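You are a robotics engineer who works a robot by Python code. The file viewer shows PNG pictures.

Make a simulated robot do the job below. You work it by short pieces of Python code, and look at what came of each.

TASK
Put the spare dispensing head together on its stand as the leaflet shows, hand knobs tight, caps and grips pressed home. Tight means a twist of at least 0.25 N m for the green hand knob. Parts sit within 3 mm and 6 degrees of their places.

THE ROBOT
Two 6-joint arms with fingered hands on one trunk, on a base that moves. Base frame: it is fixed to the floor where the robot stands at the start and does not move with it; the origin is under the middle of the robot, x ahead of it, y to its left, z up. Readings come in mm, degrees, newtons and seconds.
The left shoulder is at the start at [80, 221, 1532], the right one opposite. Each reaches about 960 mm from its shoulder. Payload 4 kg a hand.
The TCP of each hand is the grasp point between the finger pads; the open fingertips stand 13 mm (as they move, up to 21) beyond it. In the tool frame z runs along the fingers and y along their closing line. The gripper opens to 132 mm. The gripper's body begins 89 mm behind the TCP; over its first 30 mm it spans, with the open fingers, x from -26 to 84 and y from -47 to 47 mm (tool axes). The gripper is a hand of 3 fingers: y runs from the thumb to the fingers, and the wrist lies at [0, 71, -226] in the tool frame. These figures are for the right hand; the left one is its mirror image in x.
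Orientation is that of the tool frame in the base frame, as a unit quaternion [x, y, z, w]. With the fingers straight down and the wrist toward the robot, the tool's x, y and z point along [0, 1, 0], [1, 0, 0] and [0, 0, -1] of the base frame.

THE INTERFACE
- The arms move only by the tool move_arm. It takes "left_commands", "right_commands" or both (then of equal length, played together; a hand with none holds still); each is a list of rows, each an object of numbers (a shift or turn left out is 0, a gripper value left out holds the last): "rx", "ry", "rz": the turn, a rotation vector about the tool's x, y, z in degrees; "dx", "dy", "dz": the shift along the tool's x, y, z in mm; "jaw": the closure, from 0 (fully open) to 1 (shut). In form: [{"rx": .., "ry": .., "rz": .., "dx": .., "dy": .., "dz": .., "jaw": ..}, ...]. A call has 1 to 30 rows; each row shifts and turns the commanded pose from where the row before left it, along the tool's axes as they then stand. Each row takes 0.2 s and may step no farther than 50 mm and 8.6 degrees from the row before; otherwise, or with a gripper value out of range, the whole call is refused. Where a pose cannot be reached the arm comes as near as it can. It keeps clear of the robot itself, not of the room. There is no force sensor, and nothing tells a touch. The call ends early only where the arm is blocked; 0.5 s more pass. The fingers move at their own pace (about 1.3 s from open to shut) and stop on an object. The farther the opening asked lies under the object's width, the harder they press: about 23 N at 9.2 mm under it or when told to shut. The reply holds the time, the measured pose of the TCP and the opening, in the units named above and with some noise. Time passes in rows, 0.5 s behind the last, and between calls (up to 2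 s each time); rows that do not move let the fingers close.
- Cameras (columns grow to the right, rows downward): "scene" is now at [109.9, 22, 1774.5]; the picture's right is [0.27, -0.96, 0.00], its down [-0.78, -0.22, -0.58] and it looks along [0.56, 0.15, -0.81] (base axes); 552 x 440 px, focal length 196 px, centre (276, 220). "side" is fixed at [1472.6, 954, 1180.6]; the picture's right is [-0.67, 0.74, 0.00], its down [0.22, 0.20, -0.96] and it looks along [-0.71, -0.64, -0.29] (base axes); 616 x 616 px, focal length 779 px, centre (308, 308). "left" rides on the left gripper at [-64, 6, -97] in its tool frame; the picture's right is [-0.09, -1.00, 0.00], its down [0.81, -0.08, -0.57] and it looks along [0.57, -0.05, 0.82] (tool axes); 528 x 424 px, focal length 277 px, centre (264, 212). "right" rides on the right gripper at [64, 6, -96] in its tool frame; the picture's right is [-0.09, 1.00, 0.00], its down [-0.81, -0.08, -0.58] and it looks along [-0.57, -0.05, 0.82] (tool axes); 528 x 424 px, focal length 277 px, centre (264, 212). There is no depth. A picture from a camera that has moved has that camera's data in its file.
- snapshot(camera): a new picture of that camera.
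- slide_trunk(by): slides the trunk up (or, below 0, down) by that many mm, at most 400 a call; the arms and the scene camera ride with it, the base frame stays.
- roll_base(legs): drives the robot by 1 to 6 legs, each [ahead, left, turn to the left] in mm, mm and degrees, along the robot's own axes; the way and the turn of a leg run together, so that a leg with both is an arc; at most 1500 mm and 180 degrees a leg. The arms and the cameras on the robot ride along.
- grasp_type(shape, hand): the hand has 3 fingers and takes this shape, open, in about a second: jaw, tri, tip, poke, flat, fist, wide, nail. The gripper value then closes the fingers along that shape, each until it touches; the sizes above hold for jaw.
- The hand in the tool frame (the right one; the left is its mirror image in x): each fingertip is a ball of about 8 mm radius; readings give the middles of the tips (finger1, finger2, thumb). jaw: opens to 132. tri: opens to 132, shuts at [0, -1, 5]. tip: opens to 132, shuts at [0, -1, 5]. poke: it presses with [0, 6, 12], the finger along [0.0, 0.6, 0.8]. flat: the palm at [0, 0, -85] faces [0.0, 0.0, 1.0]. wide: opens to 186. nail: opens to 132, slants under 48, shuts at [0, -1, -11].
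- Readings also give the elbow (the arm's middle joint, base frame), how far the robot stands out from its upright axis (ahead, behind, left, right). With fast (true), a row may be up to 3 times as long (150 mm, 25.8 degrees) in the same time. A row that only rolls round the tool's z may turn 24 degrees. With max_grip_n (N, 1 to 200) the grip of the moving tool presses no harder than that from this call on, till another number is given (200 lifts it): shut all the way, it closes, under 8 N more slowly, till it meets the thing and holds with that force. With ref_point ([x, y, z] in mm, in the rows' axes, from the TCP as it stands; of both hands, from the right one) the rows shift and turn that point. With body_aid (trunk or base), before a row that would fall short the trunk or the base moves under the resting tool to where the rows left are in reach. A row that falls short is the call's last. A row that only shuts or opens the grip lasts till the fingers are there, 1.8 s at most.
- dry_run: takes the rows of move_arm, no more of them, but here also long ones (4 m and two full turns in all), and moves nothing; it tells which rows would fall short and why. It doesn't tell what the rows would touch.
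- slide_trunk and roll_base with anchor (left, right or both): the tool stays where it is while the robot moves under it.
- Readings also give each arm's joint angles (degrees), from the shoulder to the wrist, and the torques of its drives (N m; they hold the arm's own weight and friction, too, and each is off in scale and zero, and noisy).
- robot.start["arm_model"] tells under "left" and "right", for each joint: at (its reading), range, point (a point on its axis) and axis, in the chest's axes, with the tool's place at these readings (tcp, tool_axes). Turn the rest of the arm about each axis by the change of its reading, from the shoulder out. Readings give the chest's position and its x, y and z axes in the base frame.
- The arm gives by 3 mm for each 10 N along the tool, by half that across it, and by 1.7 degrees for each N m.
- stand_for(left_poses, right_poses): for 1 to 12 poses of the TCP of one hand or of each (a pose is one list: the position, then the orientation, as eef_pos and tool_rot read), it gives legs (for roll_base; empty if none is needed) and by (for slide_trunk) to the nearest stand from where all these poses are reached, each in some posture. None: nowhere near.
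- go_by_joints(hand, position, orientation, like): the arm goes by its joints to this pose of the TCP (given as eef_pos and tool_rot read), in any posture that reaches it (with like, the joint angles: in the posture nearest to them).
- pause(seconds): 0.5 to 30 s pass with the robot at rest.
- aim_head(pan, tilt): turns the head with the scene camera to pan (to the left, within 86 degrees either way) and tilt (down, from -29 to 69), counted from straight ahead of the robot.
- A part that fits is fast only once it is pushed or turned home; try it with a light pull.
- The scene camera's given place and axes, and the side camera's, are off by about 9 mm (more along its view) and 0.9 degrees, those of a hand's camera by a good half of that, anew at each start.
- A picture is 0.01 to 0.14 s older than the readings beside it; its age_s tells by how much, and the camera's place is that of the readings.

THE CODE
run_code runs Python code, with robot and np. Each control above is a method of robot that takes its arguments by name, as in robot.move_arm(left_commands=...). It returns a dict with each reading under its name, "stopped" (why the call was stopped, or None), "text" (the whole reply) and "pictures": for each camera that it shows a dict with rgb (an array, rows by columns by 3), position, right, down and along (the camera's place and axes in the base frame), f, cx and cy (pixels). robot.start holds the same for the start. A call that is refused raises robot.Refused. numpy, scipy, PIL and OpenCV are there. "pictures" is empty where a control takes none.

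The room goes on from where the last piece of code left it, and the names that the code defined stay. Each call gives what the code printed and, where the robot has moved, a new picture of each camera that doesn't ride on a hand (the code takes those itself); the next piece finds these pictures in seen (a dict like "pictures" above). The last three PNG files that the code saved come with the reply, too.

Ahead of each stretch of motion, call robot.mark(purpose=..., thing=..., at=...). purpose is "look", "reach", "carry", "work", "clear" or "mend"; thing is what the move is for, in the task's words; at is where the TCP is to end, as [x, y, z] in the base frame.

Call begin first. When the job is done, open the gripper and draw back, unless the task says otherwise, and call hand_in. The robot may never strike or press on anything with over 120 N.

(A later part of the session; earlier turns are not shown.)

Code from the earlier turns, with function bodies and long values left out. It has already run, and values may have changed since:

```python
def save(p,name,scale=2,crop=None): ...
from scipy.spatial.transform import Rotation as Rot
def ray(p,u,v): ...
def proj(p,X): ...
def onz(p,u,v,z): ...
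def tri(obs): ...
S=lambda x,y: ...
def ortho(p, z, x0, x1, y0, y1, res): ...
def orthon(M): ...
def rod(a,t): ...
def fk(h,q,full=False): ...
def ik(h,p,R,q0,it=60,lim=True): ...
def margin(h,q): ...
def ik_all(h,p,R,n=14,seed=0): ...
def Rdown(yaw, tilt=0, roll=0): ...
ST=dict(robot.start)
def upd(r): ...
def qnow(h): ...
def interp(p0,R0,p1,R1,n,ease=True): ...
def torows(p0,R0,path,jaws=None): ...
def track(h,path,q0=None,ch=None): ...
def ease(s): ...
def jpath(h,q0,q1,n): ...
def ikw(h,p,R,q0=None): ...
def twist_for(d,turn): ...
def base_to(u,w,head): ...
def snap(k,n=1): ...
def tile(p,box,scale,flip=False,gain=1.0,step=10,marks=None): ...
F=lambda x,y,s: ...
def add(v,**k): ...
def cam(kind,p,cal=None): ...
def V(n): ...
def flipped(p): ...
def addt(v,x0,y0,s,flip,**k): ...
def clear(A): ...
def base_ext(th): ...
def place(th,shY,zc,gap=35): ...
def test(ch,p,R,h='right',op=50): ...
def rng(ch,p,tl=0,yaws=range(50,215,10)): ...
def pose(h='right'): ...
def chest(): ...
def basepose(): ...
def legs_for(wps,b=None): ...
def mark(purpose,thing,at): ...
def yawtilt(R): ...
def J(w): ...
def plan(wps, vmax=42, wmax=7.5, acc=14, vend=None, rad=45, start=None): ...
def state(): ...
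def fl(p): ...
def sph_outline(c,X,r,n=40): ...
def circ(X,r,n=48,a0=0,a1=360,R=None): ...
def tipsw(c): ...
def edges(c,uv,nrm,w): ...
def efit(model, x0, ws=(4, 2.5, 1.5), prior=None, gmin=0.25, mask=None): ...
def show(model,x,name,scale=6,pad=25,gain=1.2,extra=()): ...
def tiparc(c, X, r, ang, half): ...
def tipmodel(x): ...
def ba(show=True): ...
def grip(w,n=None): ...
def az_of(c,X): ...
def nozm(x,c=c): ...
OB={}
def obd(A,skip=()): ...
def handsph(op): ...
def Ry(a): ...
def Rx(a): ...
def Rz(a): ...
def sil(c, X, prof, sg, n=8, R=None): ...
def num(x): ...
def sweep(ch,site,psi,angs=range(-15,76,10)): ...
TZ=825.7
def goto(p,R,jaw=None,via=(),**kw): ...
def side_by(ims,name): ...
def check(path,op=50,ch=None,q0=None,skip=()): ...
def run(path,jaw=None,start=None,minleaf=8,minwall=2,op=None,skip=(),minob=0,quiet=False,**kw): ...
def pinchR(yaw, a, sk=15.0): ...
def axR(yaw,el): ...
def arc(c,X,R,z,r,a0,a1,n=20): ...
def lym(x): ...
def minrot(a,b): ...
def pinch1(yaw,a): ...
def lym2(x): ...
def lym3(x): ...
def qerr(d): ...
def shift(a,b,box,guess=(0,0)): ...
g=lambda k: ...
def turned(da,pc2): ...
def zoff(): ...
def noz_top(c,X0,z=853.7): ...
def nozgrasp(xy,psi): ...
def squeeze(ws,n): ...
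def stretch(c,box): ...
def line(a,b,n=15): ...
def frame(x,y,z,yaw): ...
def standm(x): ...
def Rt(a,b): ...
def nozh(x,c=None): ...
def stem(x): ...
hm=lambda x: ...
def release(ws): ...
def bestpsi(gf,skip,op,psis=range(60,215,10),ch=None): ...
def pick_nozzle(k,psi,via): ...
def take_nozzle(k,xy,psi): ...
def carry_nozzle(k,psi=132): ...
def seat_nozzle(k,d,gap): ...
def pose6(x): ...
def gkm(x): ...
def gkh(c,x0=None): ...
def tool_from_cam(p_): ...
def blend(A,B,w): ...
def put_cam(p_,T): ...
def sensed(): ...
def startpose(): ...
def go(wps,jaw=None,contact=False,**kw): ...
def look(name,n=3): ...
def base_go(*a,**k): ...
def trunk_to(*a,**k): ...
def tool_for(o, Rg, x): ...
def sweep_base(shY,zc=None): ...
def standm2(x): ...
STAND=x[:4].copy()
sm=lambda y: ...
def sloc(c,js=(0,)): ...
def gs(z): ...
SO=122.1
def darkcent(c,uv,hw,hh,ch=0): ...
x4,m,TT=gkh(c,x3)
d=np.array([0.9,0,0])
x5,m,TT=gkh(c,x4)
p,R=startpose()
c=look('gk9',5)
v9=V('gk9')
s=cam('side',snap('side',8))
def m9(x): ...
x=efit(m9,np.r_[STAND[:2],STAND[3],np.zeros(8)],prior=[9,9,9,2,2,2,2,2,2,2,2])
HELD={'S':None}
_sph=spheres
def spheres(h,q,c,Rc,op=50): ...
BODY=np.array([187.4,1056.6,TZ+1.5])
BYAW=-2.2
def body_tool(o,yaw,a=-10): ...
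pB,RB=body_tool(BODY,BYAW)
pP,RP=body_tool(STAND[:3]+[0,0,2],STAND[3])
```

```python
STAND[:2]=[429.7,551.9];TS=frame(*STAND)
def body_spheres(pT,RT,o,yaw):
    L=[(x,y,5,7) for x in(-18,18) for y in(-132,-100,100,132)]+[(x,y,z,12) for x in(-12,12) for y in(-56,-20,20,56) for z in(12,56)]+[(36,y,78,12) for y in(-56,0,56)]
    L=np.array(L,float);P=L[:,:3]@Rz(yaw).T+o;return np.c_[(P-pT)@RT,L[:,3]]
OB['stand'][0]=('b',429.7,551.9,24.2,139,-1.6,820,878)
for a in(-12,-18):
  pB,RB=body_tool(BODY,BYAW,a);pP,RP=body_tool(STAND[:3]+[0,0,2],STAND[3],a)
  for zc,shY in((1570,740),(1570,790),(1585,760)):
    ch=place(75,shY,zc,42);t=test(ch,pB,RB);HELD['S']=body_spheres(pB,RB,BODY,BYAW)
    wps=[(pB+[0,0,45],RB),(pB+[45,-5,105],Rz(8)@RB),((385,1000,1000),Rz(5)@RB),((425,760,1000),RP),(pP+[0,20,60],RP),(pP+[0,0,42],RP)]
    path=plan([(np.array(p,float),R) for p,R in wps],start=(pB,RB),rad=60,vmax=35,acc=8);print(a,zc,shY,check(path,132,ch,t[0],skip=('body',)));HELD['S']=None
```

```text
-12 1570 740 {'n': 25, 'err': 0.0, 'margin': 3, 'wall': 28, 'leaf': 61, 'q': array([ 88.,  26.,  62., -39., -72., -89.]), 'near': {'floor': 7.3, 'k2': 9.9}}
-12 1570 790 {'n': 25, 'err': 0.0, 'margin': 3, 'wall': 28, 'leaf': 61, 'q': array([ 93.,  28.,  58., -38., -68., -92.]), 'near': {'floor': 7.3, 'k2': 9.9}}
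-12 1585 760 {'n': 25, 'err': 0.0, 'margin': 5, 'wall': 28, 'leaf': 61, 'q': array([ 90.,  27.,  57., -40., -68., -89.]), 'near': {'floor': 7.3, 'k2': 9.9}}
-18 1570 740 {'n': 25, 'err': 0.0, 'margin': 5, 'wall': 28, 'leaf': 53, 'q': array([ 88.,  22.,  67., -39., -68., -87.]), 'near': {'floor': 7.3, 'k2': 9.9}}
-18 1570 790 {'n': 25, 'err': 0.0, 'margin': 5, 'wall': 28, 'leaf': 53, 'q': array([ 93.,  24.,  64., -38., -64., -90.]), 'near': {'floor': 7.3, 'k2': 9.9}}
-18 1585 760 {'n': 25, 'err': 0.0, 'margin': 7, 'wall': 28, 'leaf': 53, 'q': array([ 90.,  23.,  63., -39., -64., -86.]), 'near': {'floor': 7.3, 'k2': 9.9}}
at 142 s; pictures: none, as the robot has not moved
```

```python
pB,RB=body_tool(BODY,BYAW,-14)
print(sweep_base(770))
mark('reach','white body',pB)
base_go(770)
go([((300,980,975),Rdown(125)@Ry(-10)),(pB+[0,0,62],RB)],J(120),rad=70,vend=10,op=90)
r=upd(robot.grasp_type(shape='wide',hand='right'));print(state())
c=look('bd1',5);save(c['rgb'][::-1,::-1],'a.png',2.5)
```

```text
[13.9 67.3 43.7]
base [-370.1  752.    74.5] None tcp [430.1 888.1 959.1] yaw/tilt/roll [178.4  -1.7  -1. ] w 50.2 tips [[11.9, 32.3, 5.5], [-11.7, 32.6, 5.2], [-0.4, -33.9, 4.4]]
{'n': 15, 'err': 0.0, 'margin': 1, 'wall': 11, 'leaf': 95, 'q': array([  22.,   11.,   77.,  -35., -114.,  -37.]), 'near': {}}
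tcp [ 187.8 1055.4  947.1] yaw/tilt/roll [87.5 14.2 -0.3] w 120.3 tips [[11.4, 68.1, 4.8], [-11.8, 68.7, 6.0], [0.7, -69.6, 3.8]] err [-1.6 -1.1  2. ] [ 0.3 -0.2 -0.3]
sensed - aim [-1.2 -1.3  2.3]
tcp [ 187.9 1055.5  947.3] yaw/tilt/roll [87.6 14.2 -0.5] w 183.9 tips [[12.4, 102.0, -11.8], [-11.4, 101.9, -11.5], [-0.9, -101.2, -13.8]]
at 149 s; pictures: scene, side, a.png
```

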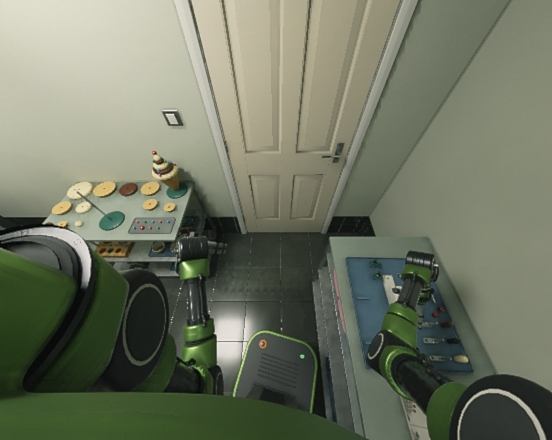

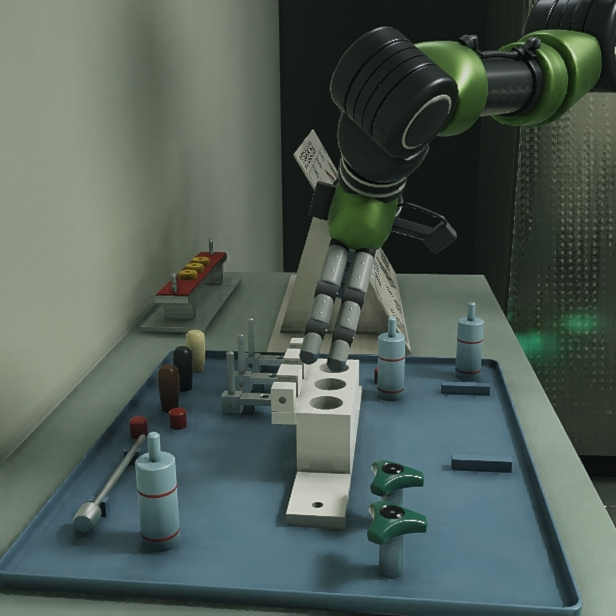

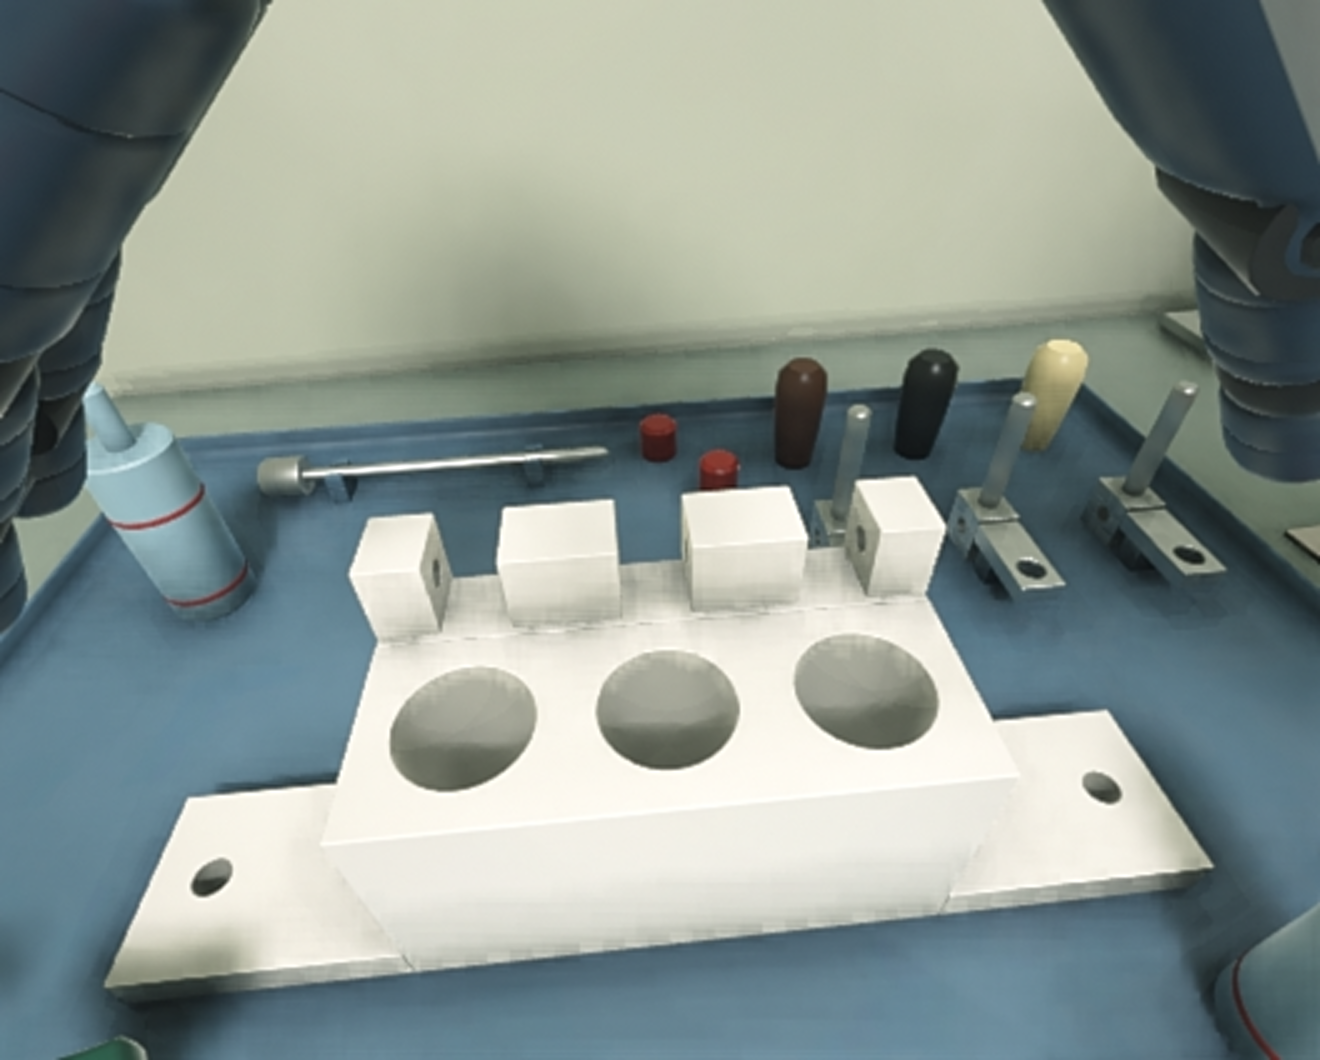

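```python
c=V('bd1');s=cam('side',snap('side',5));cS=V('S')
def bodym(x):
    T=frame(*x[:4]);hw,hb,H,hl,et,pitch,br,so,sr,lx0,lx1,lt,sw,px,pz,pr=x[4:]
    M=[(k,T(circ((0,j*pitch,H),br,30))) for j in(-1,0,1) for k in(c,cS)]+[(c,T(circ((0,g_*so,et),sr,16))) for g_ in(-1,1)]+[(cS,T(circ((0,so,et),sr,16)))]
    M+=[(c,T(line((-hw,-hl+3,0),(-hw,hl-3,0),50))),(cS,T(line((-hw+2,hl,et),(hw-2,hl,et)))),(cS,T(line((-hw+2,hl,0),(hw-2,hl,0)))),(cS,T(line((-hw+2,hb,H),(hw-2,hb,H)))),(cS,T(line((-hw+2,hb,et),(hw-2,hb,et)))),(cS,T(line((hw,hb,et+12),(hw,hb,H-14)))),(cS,T(line((-hw,-hb+2,H),(-hw,0,H))))]
    for g_ in(-1,1):
        M+=[(c,T(line((-hw+2,g_*hl,et),(hw-2,g_*hl,et)))),(c,T(line((hw,g_*(hl-2),et),(hw,g_*(hl-40),et)))),(c,T(line((8,g_*hb,H),(hw-2,g_*hb,H)))),(c,T(line((-hw,g_*(hl-2),et),(-hw,g_*(hb+20),et))))]
        M+=[(c,T(line((lx1,g_*(sw+2),lt),(lx1,g_*(pitch-sw-2),lt),10))),(c,T(line((lx0+2,g_*sw,lt),(lx1-2,g_*sw,lt),10))),(c,T(line((lx0+2,g_*hb,lt),(lx1-2,g_*hb,lt),10)))]
    M+=[(cS,T(line((lx0+1,hb,lt),(lx1-1,hb,lt),10))),(cS,T(line((lx0,hb,H+3),(lx0,hb,lt-2),10))),(cS,T(line((lx1,hb,H-8),(lx1,hb,H-1),6))),(cS,T(circ((px,hb,pz),pr,16,R=Rx(90))))]
    return M
x=efit(bodym,[187.4,1056.6,827.5,-2.2,24,68,68,138,10,44.3,15.5,122.1,4.5,25,45,90,7,35,79,3.3],ws=(4,2.5,1.5),gmin=0.12);print(x.round(2).tolist(),efit.info);BX=x.copy();show(bodym,x,'a.png',scale=4,pad=10,gain=1.0)
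```

```text
[187.86, 1057.02, 826.7, -2.41, 23.97, 68.03, 69.29, 138.03, 11.54, 44.0, 15.37, 121.85, 4.72, 23.58, 46.3, 91.31, 8.2, 35.52, 80.39, 3.28] n 590/590 med 0.12
at 149 s; pictures: a.png
```

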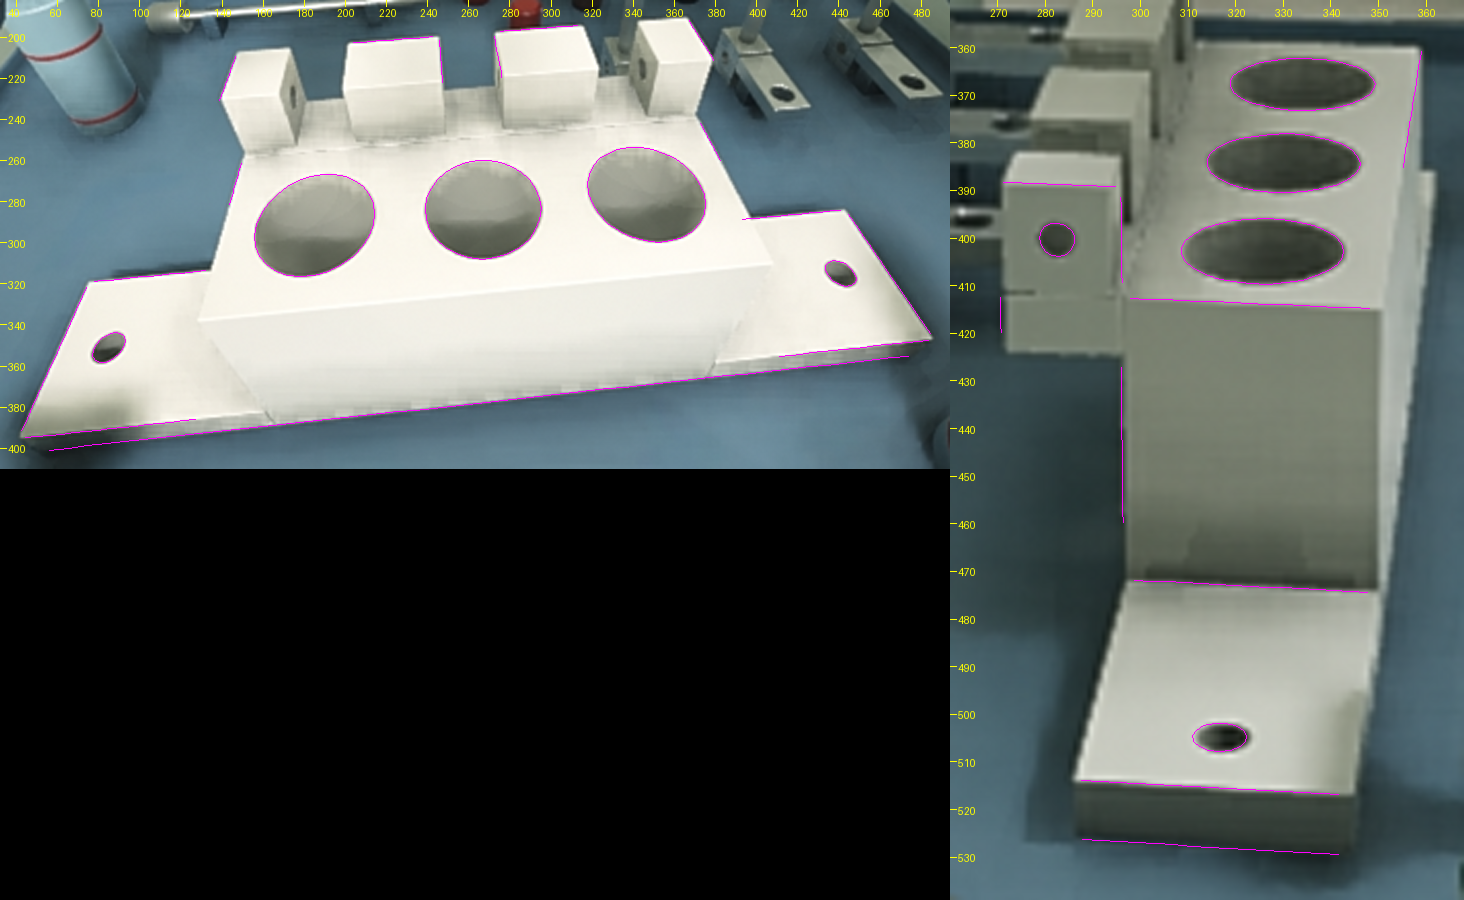

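```python
TZ=827.8;WR={'r':186}
def J(w): return float(np.clip(1-w/WR['r'],0,1))
BODY=np.array([187.86,1057.02,828.0]);BYAW=-2.41
pB,RB=body_tool(BODY,BYAW,-14);print(pB)
go([(pB+[0,0,22],RB),(pB,RB)],J(152),vmax=20,vend=7,rad=10,op=140,skip=('body',))
c=look('bd2',3);save(c['rgb'][::-1,::-1],'a.png',2)
```

```text
[ 189.9 1056.9  883.9]
{'n': 5, 'err': 0.0, 'margin': 3, 'wall': 301, 'leaf': 181, 'q': array([  22.,   14.,   63.,  -32., -104.,  -30.]), 'near': {}}
tcp [ 189.1 1058.1  881.2] yaw/tilt/roll [87.6 14.2 -0.5] w 155.3 tips [[11.5, 83.5, -0.7], [-12.0, 82.7, -0.4], [-0.1, -84.8, -2.5]] err [-0.8  1.2 -2.7] [ 0.1 -0.2  0. ]
sensed - aim [-0.6  0.5 -2.2]
at 151 s; pictures: scene, side, a.png
```

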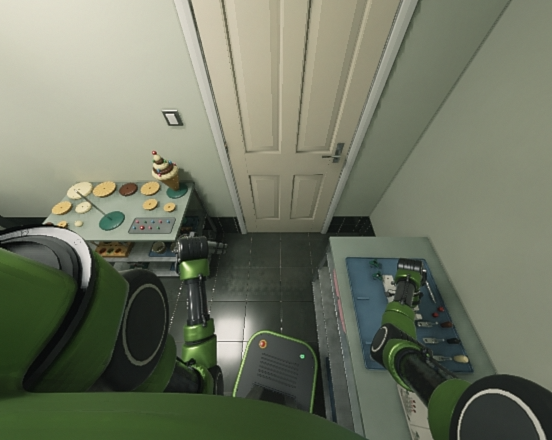

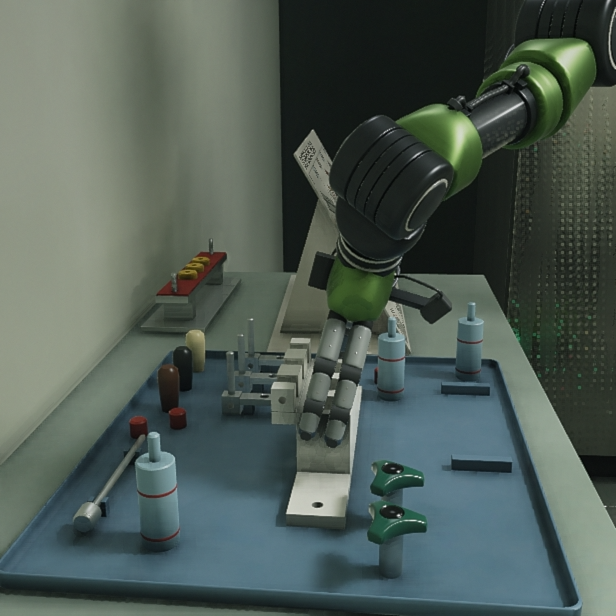

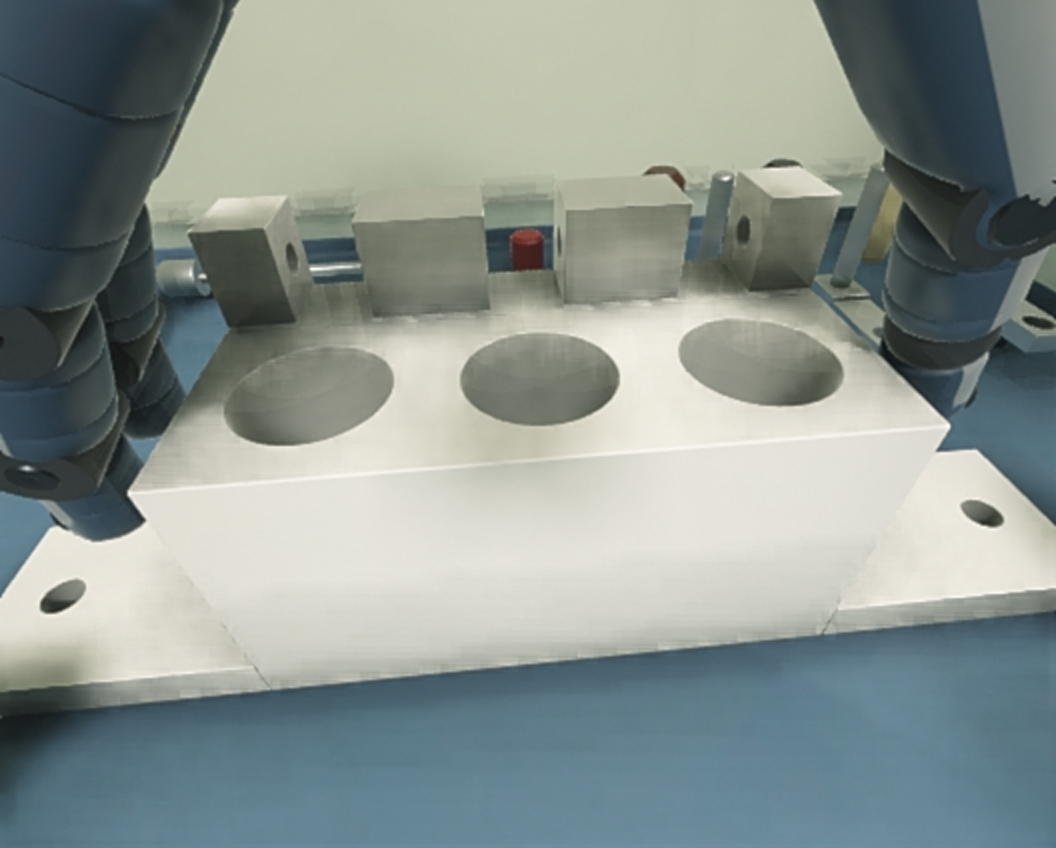

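```python
squeeze((144,138,132,126,125,125),25)
BB=np.array([[-1,0,0],[0,1,0],[0,0,-1.]])  # body axes in the tool frame, before the lean
def bodyh(c,x0):
    p,R=c['tool']
    def TT(x):return p+R@x[:3],R@Rot.from_rotvec(np.radians(x[3:6])).as_matrix()@BB
    def m(x):
        o,Rb=TT(x);T=lambda P:np.asarray(P,float)@Rb.T+o
        M=[(c,T(circ((0,j*44,68),15.37,30))) for j in(-1,0,1)]+[(c,T(circ((0,g_*122,10),4.72,20))) for g_ in(-1,1)]+[(c,T(line((-24,-105,0),(-24,105,0),50)))]
        for g_ in(-1,1):M+=[(c,T(line((-22,g_*68,68),(20,g_*68,68)))),(c,T(line((24,g_*68,71),(24,g_*68,88),8)))]
        return M
    x=efit(m,x0,ws=(5,2.5,1.5),gmin=0.15);return x,m,TT
c=look('bd3');p,R=c['tool'];x0=np.r_[R.T@(BODY-p),np.degrees(Rot.from_matrix(R.T@Rz(BYAW)@BB.T).as_rotvec())]
xb1,m,TT=bodyh(c,x0);print(x0.round(2).tolist(),xb1.round(2).tolist(),efit.info)
mark('carry','white body',pP)
go([(p+[0,0,18],R)],vmax=8,quiet=True,op=132,skip=('body',))
c=look('bd4');xb2,m,TT=bodyh(c,xb1);print(xb2.round(2).tolist(),efit.info,ST['right_joint torques']);show(m,xb2,'a.png',scale=3,gain=1)
```

```text
grip: tcp [ 189.6 1057.2  882.4] yaw/tilt/roll [87.7 14.2 -0.6] w 145.6 tips [[12.6, 78.2, 3.0], [-12.1, 77.3, 3.1], [-0.3, -81.1, 1.3]]
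[14.89, -0.31, 52.51, 0.04, 14.1, 0.02] [15.68, -0.14, 52.92, 0.03, 14.5, -0.07] n 226/226 med 0.27
tcp [ 188.4 1057.8  899.7] yaw/tilt/roll [87.6 14.1 -0.4] w 128.8 tips [[11.8, 73.3, 4.0], [-12.4, 72.8, 5.4], [0.2, -75.8, 2.5]] err [-1.1  0.5 -0.9] [ 0.1 -0.   0. ]
sensed - aim [-0.8 -0.  -0.6]
[19.36, -0.67, 52.54, 0.58, 19.97, 0.07] n 196/226 med 0.33 [-0.77, 15.59, -0.14, 7.23, -0.24, 0.24, 0.17]
at 154 s; pictures: scene, side, a.png
```

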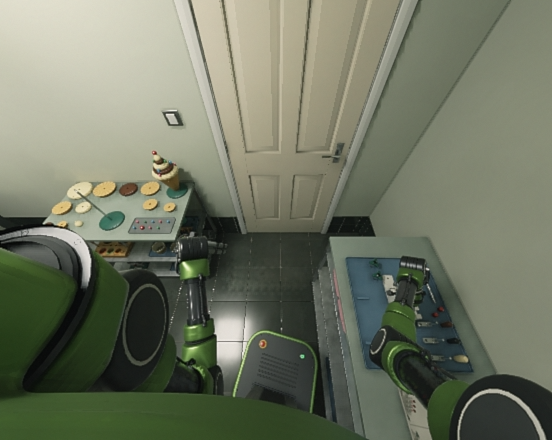

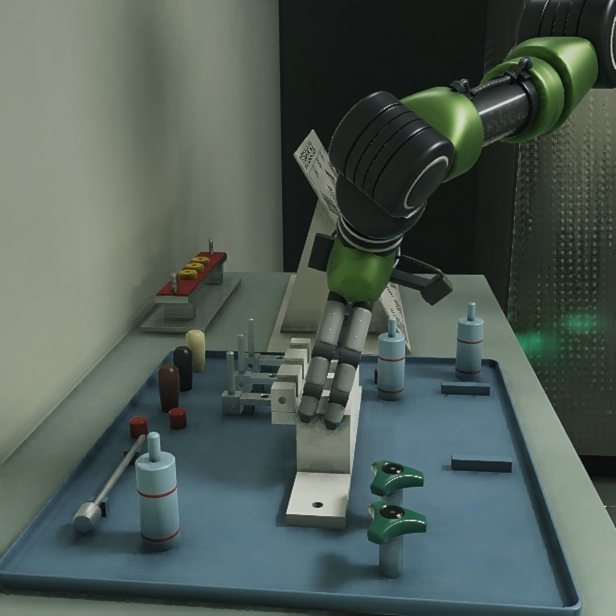

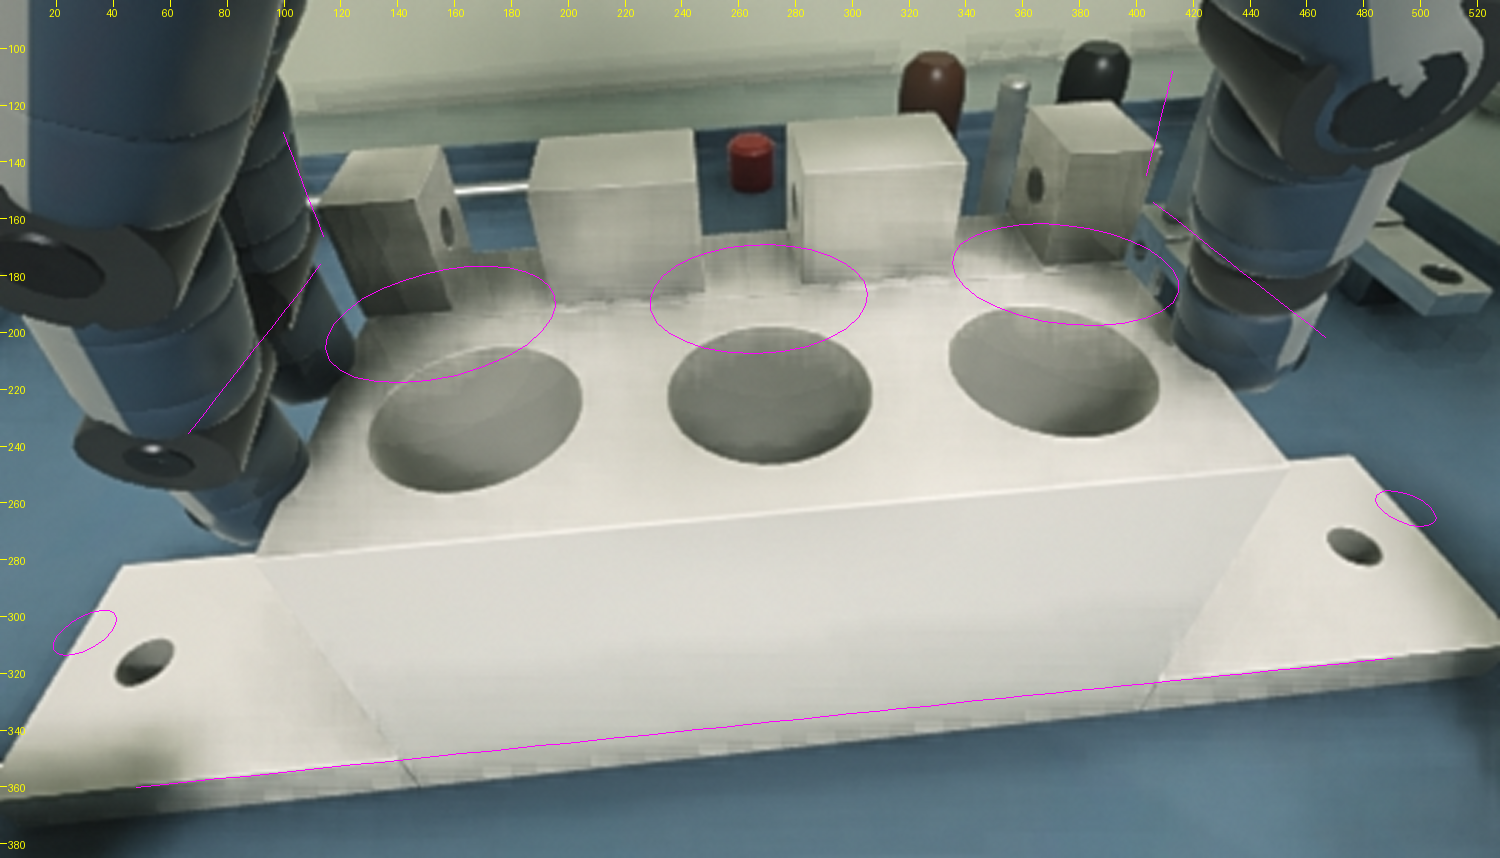

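```python
mark('mend','white body',pB)
release((148,))
c=look('bd5');p,R=c['tool'];x0=np.r_[R.T@(BODY-p),np.degrees(Rot.from_matrix(R.T@Rz(BYAW)@BB.T).as_rotvec())]
xb,m,TT=bodyh(c,x0);o,Rb=TT(xb);print(o,np.degrees(Rot.from_matrix(Rb).as_rotvec()),efit.info)
assert ST['right_width']>141 and np.linalg.norm(o-BODY)<4
pB,RB=body_tool(np.r_[o[:2],828],BYAW,-14)
go([(pB,RB)],vmax=10,op=140,skip=('body',),quiet=True)
grip(125,25)
c=look('bd6');p,R=c['tool'];x0=np.r_[R.T@(BODY-p),np.degrees(Rot.from_matrix(R.T@Rz(BYAW)@BB.T).as_rotvec())]
xb1,m,TT=bodyh(c,x0);print(xb1.round(2).tolist(),efit.info);show(m,xb1,'a.png',scale=3,gain=1)
```

```text
open: tcp [ 188.5 1058.3  899.8] yaw/tilt/roll [87.6 14.2 -0.5] w 147.5 tips [[11.9, 81.8, 0.7], [-12.2, 82.0, 0.3], [0.2, -84.2, -1.3]]
[ 186.7 1055.5  828.2] [-0.   0.3 -2.3] n 226/226 med 0.23
tcp [ 190.2 1056.1  884. ] yaw/tilt/roll [87.7 13.6 -0.6] w 147.5 tips [[11.9, 81.8, 0.7], [-12.2, 82.0, 0.3], [0.2, -84.2, -1.3]] err [1.5 0.7 0.1] [-0.1  0.4  0.1]
sensed - aim [ 1.7 -0.1  0.6]
grip: tcp [ 190.3 1055.9  884.4] yaw/tilt/roll [87.7 13.7 -0.6] w 140.8 tips [[11.9, 77.0, 2.8], [-12.1, 75.4, 4.7], [0.8, -78.3, 1.2]] None
[16.74, 0.41, 54.52, -0.02, 14.0, -0.02] n 226/226 med 0.25
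at 158 s; pictures: scene, side, a.png
```

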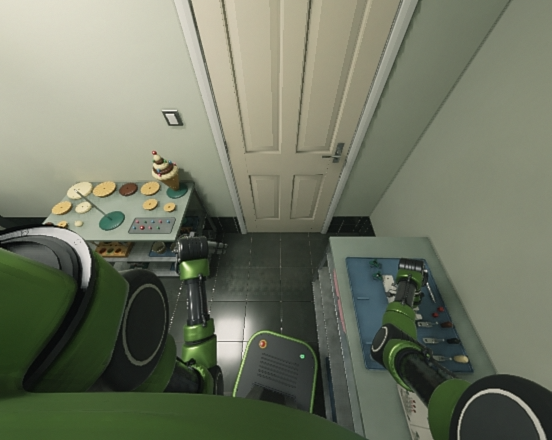

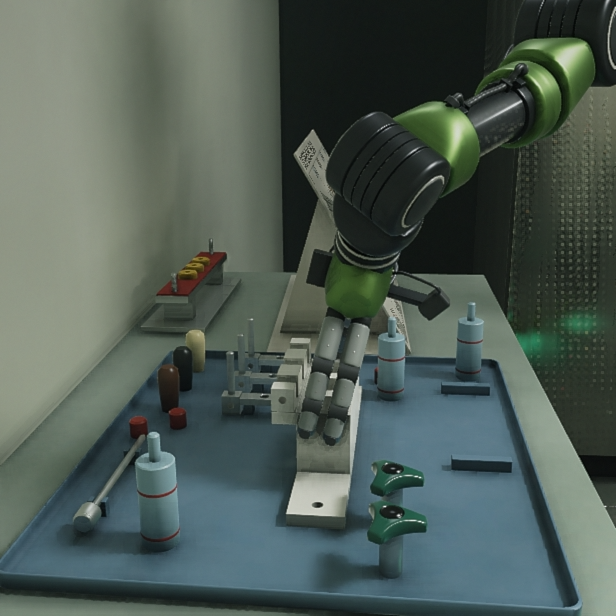

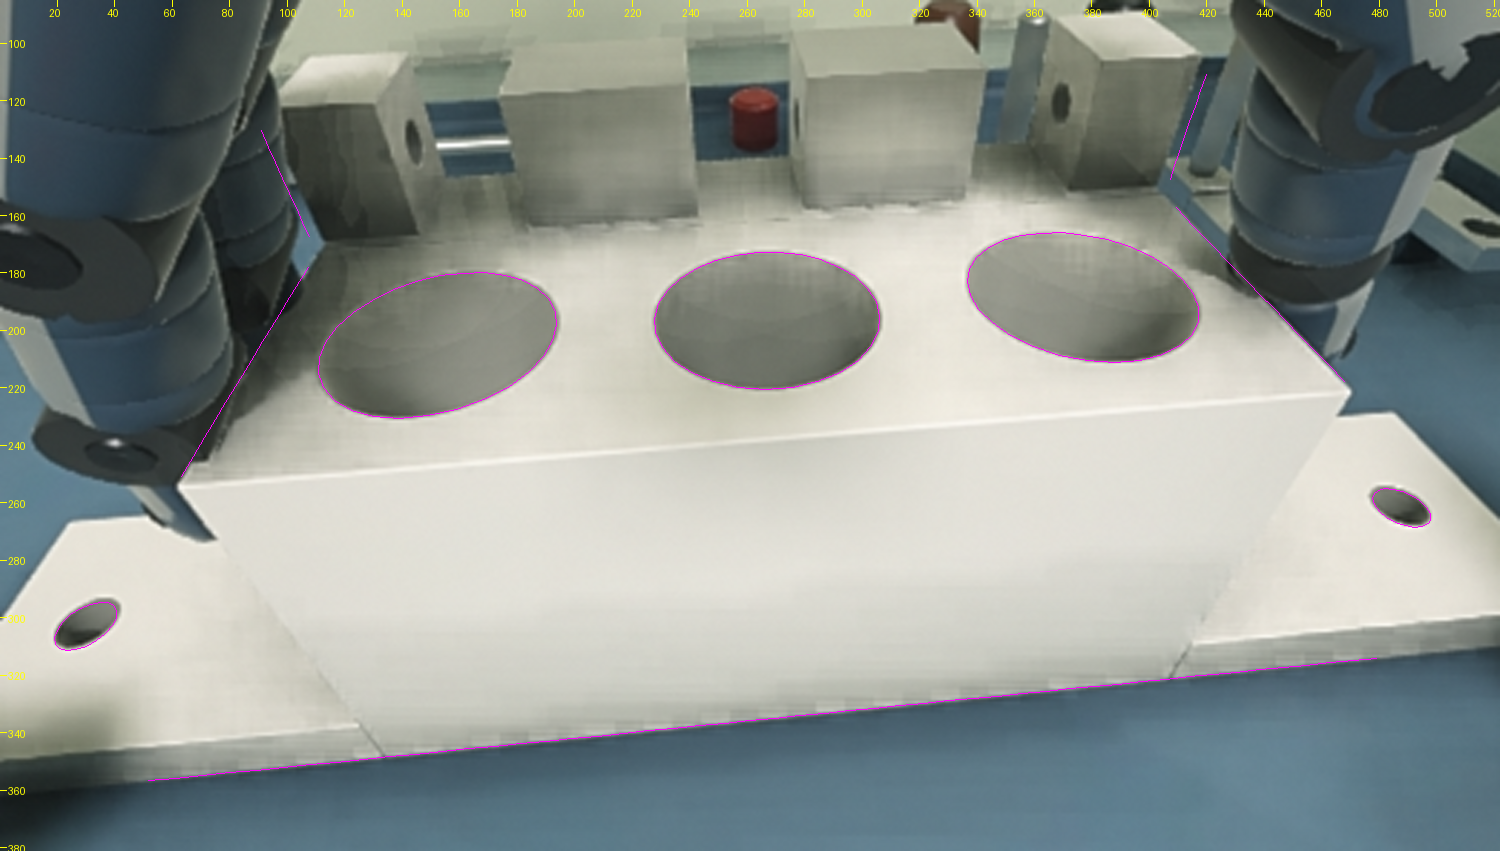

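```python
grip(0,25);print(ST['right_joint torques'])
c=look('bd7');xb1,m,TT=bodyh(c,xb1);print(xb1.round(2).tolist(),efit.info)
cf=fl(c);side_by([tile(cf,(0,120,140,300),5,gain=1.2),tile(cf,(390,90,528,270),5,gain=1.2)],'a.png')
tile(cam('side',snap('side',2)),(260,330,400,480),6).save('b.png')
```

```text
grip: tcp [ 190.3 1055.9  884.3] yaw/tilt/roll [87.8 13.8 -0.7] w 142.6 tips [[11.8, 75.9, 3.7], [-12.1, 75.4, 4.7], [0.2, -79.2, 2.6]] None
[0.26, 11.57, -0.09, 5.35, -0.44, -0.48, 0.1]
[16.73, 0.44, 54.39, -0.04, 13.99, -0.01] n 226/226 med 0.28
at 158 s; pictures: scene, side, a.png, b.png
```

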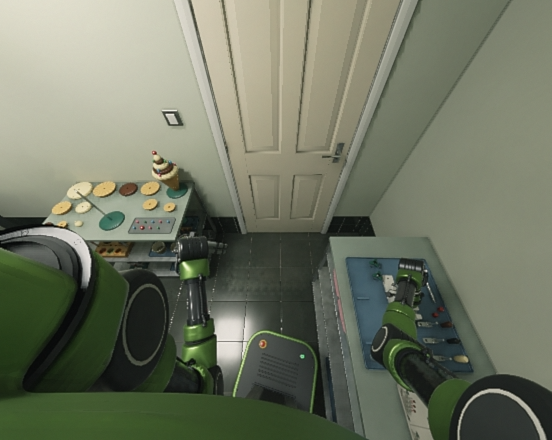

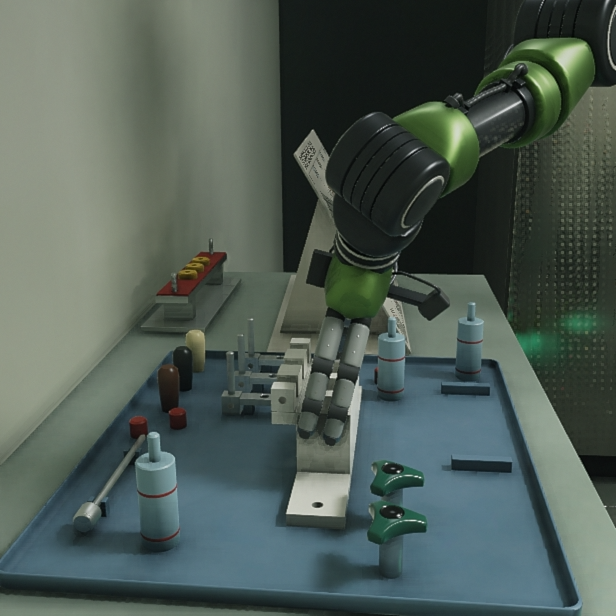

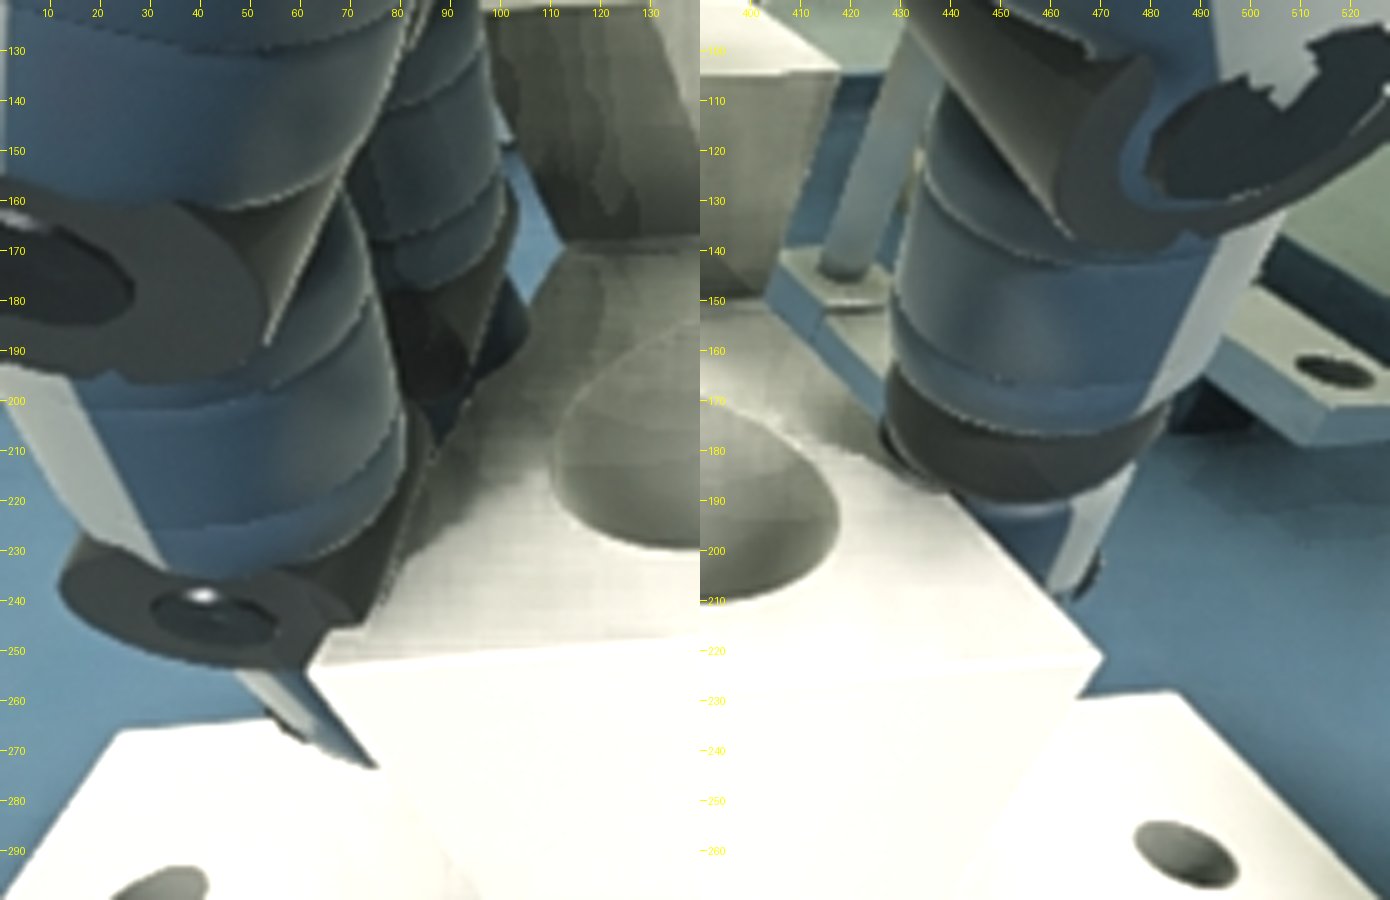

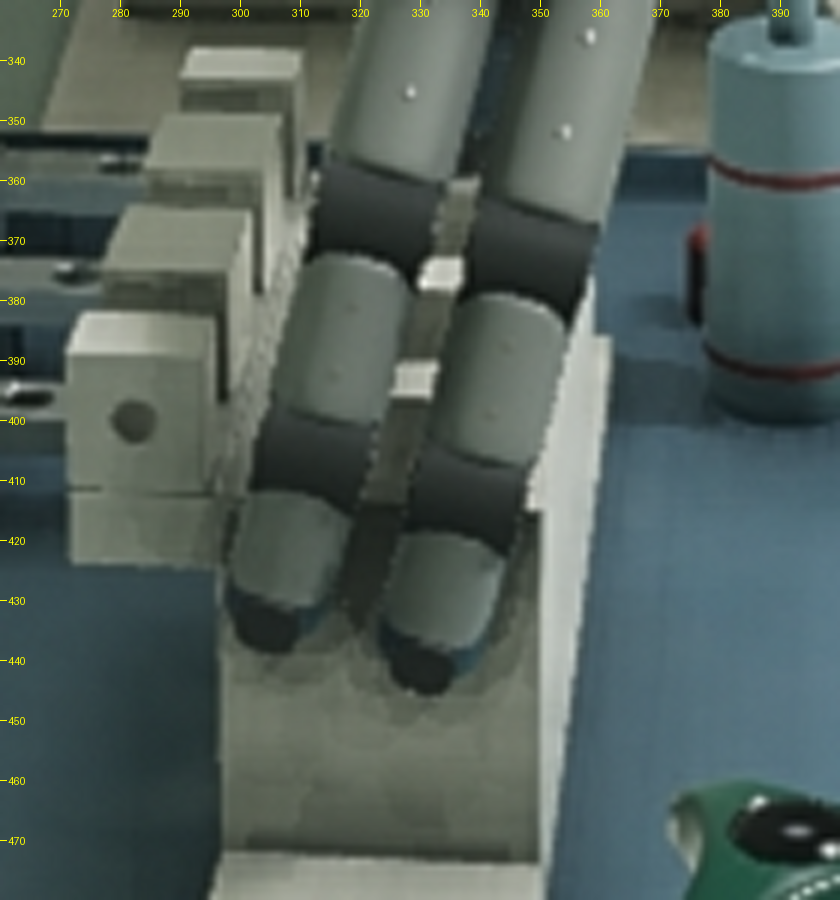

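```python
import inspect
print(state())
```

```text
tcp [ 190.3 1055.9  884.3] yaw/tilt/roll [87.8 13.8 -0.7] w 142.6 tips [[11.8, 75.9, 3.7], [-12.1, 75.4, 4.7], [0.2, -79.2, 2.6]]
at 158 s; pictures: none, as the robot has not moved
```

```python
c=look('b_hold2',3)
print(c.keys())
```

```text
dict_keys(['position', 'right', 'down', 'along', 'f', 'cx', 'cy', 'age_s', 'rgb', 'tool', 'tips'])
at 158 s; pictures: none, as the robot has not moved
```

```python
save(fl(c),'h.png',2)
s_=cam('side',snap('side',3)); 
uv=proj(s_,np.array([[187,1056,880.]]));print(uv)
u,v=np.round(uv[0]).astype(int)
box=(max(u-90,0),max(v-90,0),min(u+90,616),min(v+70,616))
tile(s_,box,5).save('s.png')
sc=cam('scene',snap('scene',3))
uv=proj(sc,np.array([[187,1056,880.]]));print(uv)
u,v=np.round(uv[0]).astype(int)
tile(sc,(max(u-70,0),max(v-70,0),min(u+70,552),min(v+70,440)),6).save('sc.png')
print(ST['text'] if 'text' in ST else ST.keys())
```

```text
[[331.  399.2]]
[[399.4 306.7]]
time: 158.5
left_eef_pos: [584.9, 1267.3, 1101.0]
left_tool_rot: [0.952, 0.188, 0.237, -0.048]
left_width: 131.9
left_shape: jaw
left_fingertips: [[-10.8, 73.7, 5.1], [12.1, 73.4, 5.2], [-0.6, -75.4, 4.2]]
left_joint angles: [25.1, -20.7, 0.0, 132.8, -26.6, -72.5, -106.1]
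left_joint torques: [-0.22, 2.3, -0.6, 7.84, -0.25, 0.54, 0.03]
left_elbow: [289.2, 915.5, 1204.6]
right_eef_pos: [950.1, 498.5, 884.3]
right_tool_rot: [0.453, 0.883, -0.056, 0.106]
right_width: 142.6
right_shape: wide
right_fingertips: [[11.8, 75.9, 3.7], [-12.1, 75.4, 4.7], [0.2, -79.2, 2.6]]
right_joint angles: [22.3, 13.7, 0.0, 63.9, -32.5, -104.5, -30.8]
right_joint torques: [0.26, 11.57, -0.09, 5.35, -0.44, -0.48, 0.1]
right_elbow: [648.9, 580.0, 1214.6]
right joints allow a turn about the tool's z of: [210.0, -130.0]
trunk travel left (down, up): [-823.0, 17.0]
robot x, y, heading: [364.0, 754.4, 22.2]
stands out: [561.0, 290.0, 477.0, 491.0]
chest position: [366.5, 755.7, 1571.1]
chest axes: [[0.9232, 0.3844, -0.0015], [-0.3844, 0.9232, 0.0002], [0.0015, 0.0004, 1.0]]
head pan, tilt: [15.4, 54.3]
at 158 s; pictures: h.png, s.png, sc.png
```

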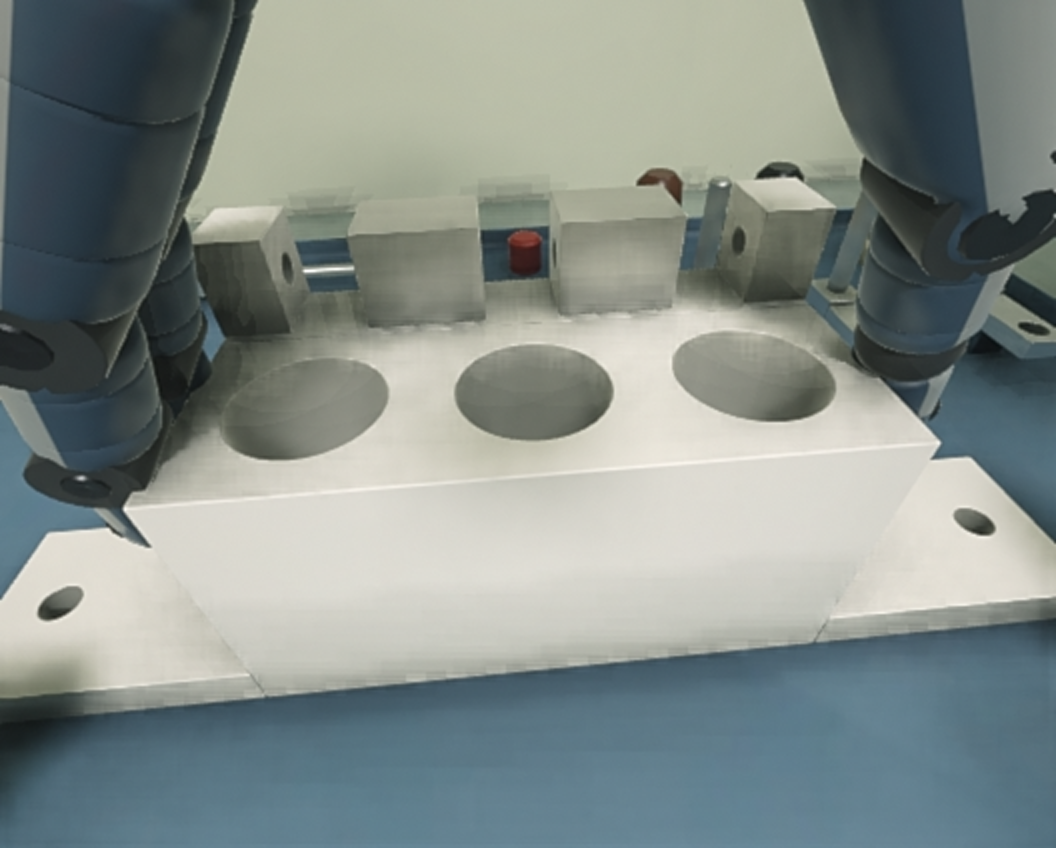

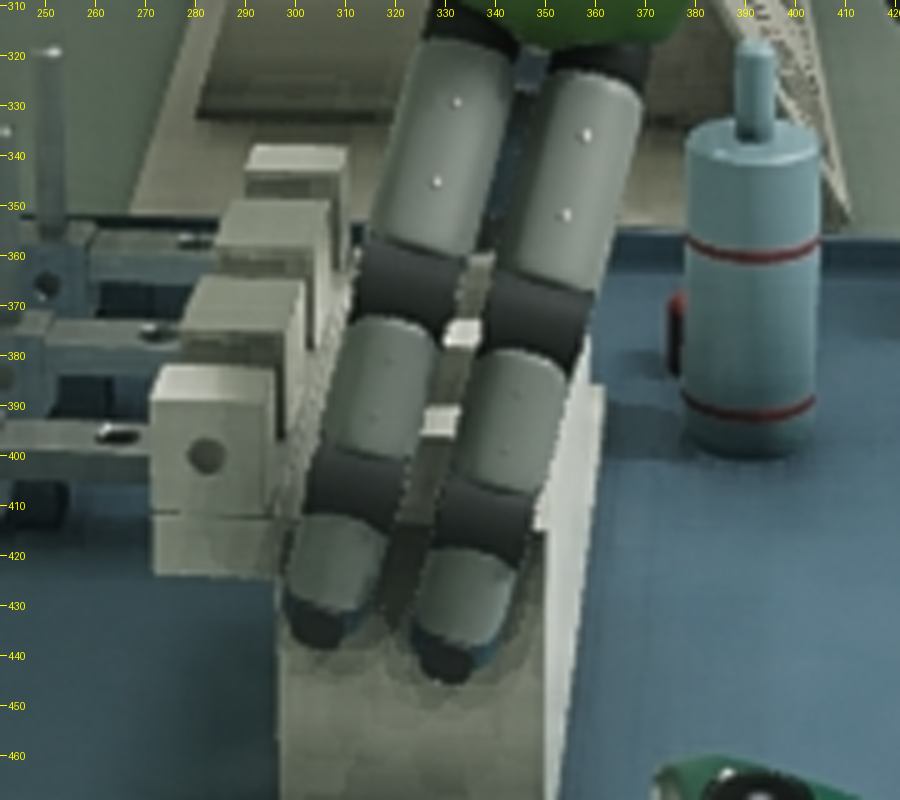

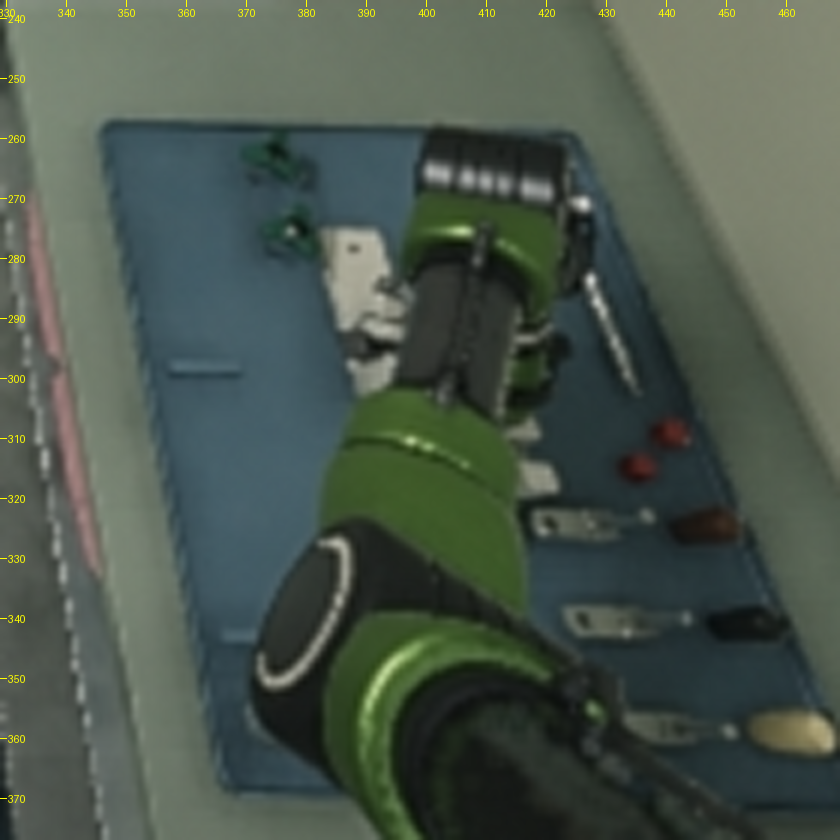

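```python
x,m,TT=bodyh(c,xb1);o,Rb=TT(x);print(x,o,np.degrees(Rot.from_matrix(Rb).as_rotvec()))
yawB=np.degrees(np.arctan2(Rb[1,0],Rb[0,0]));oB=o.copy();print(BODY,BYAW,yawB)
def body_tool2(o,yaw,a=-14,depth=15,tz=11):
    R=Rdown(90+yaw)@Ry(a);return np.array(o)+Rz(yaw)@[1.5,19.7,68-depth]-R@np.array([0,0,tz]),R
pG,RG=body_tool2([oB[0],oB[1],828],yawB);print(pG)
p0,R0=startpose()
pA=pG+[0,0,30]
path=plan([(p0+[0,0,30],R0),(pA,RG)],start=(p0,R0),vmax=20,rad=12)
for p,R in path:print(p.round(1))
print(check(path,150,skip=('body',)))
```

```text
[16.7  0.4 54.4 -0.  14.  -0. ] [ 186.5 1055.9  827.5] [-0.   0.2 -2.4]
[ 187.9 1057.   828. ] -2.41 -2.354927289290596
[ 186.1 1075.6  891.7]
[ 189.7 1055.4  894.3]
[ 189.6 1056.4  909.5]
[ 187.8 1066.3  918.3]
[ 186.1 1075.6  921.7]
{'n': 4, 'err': 0.0, 'margin': 5, 'wall': 301, 'leaf': 178, 'q': array([  20.,   14.,   69.,  -33., -110.,  -32.]), 'near': {}}
at 158 s; pictures: none, as the robot has not moved
```

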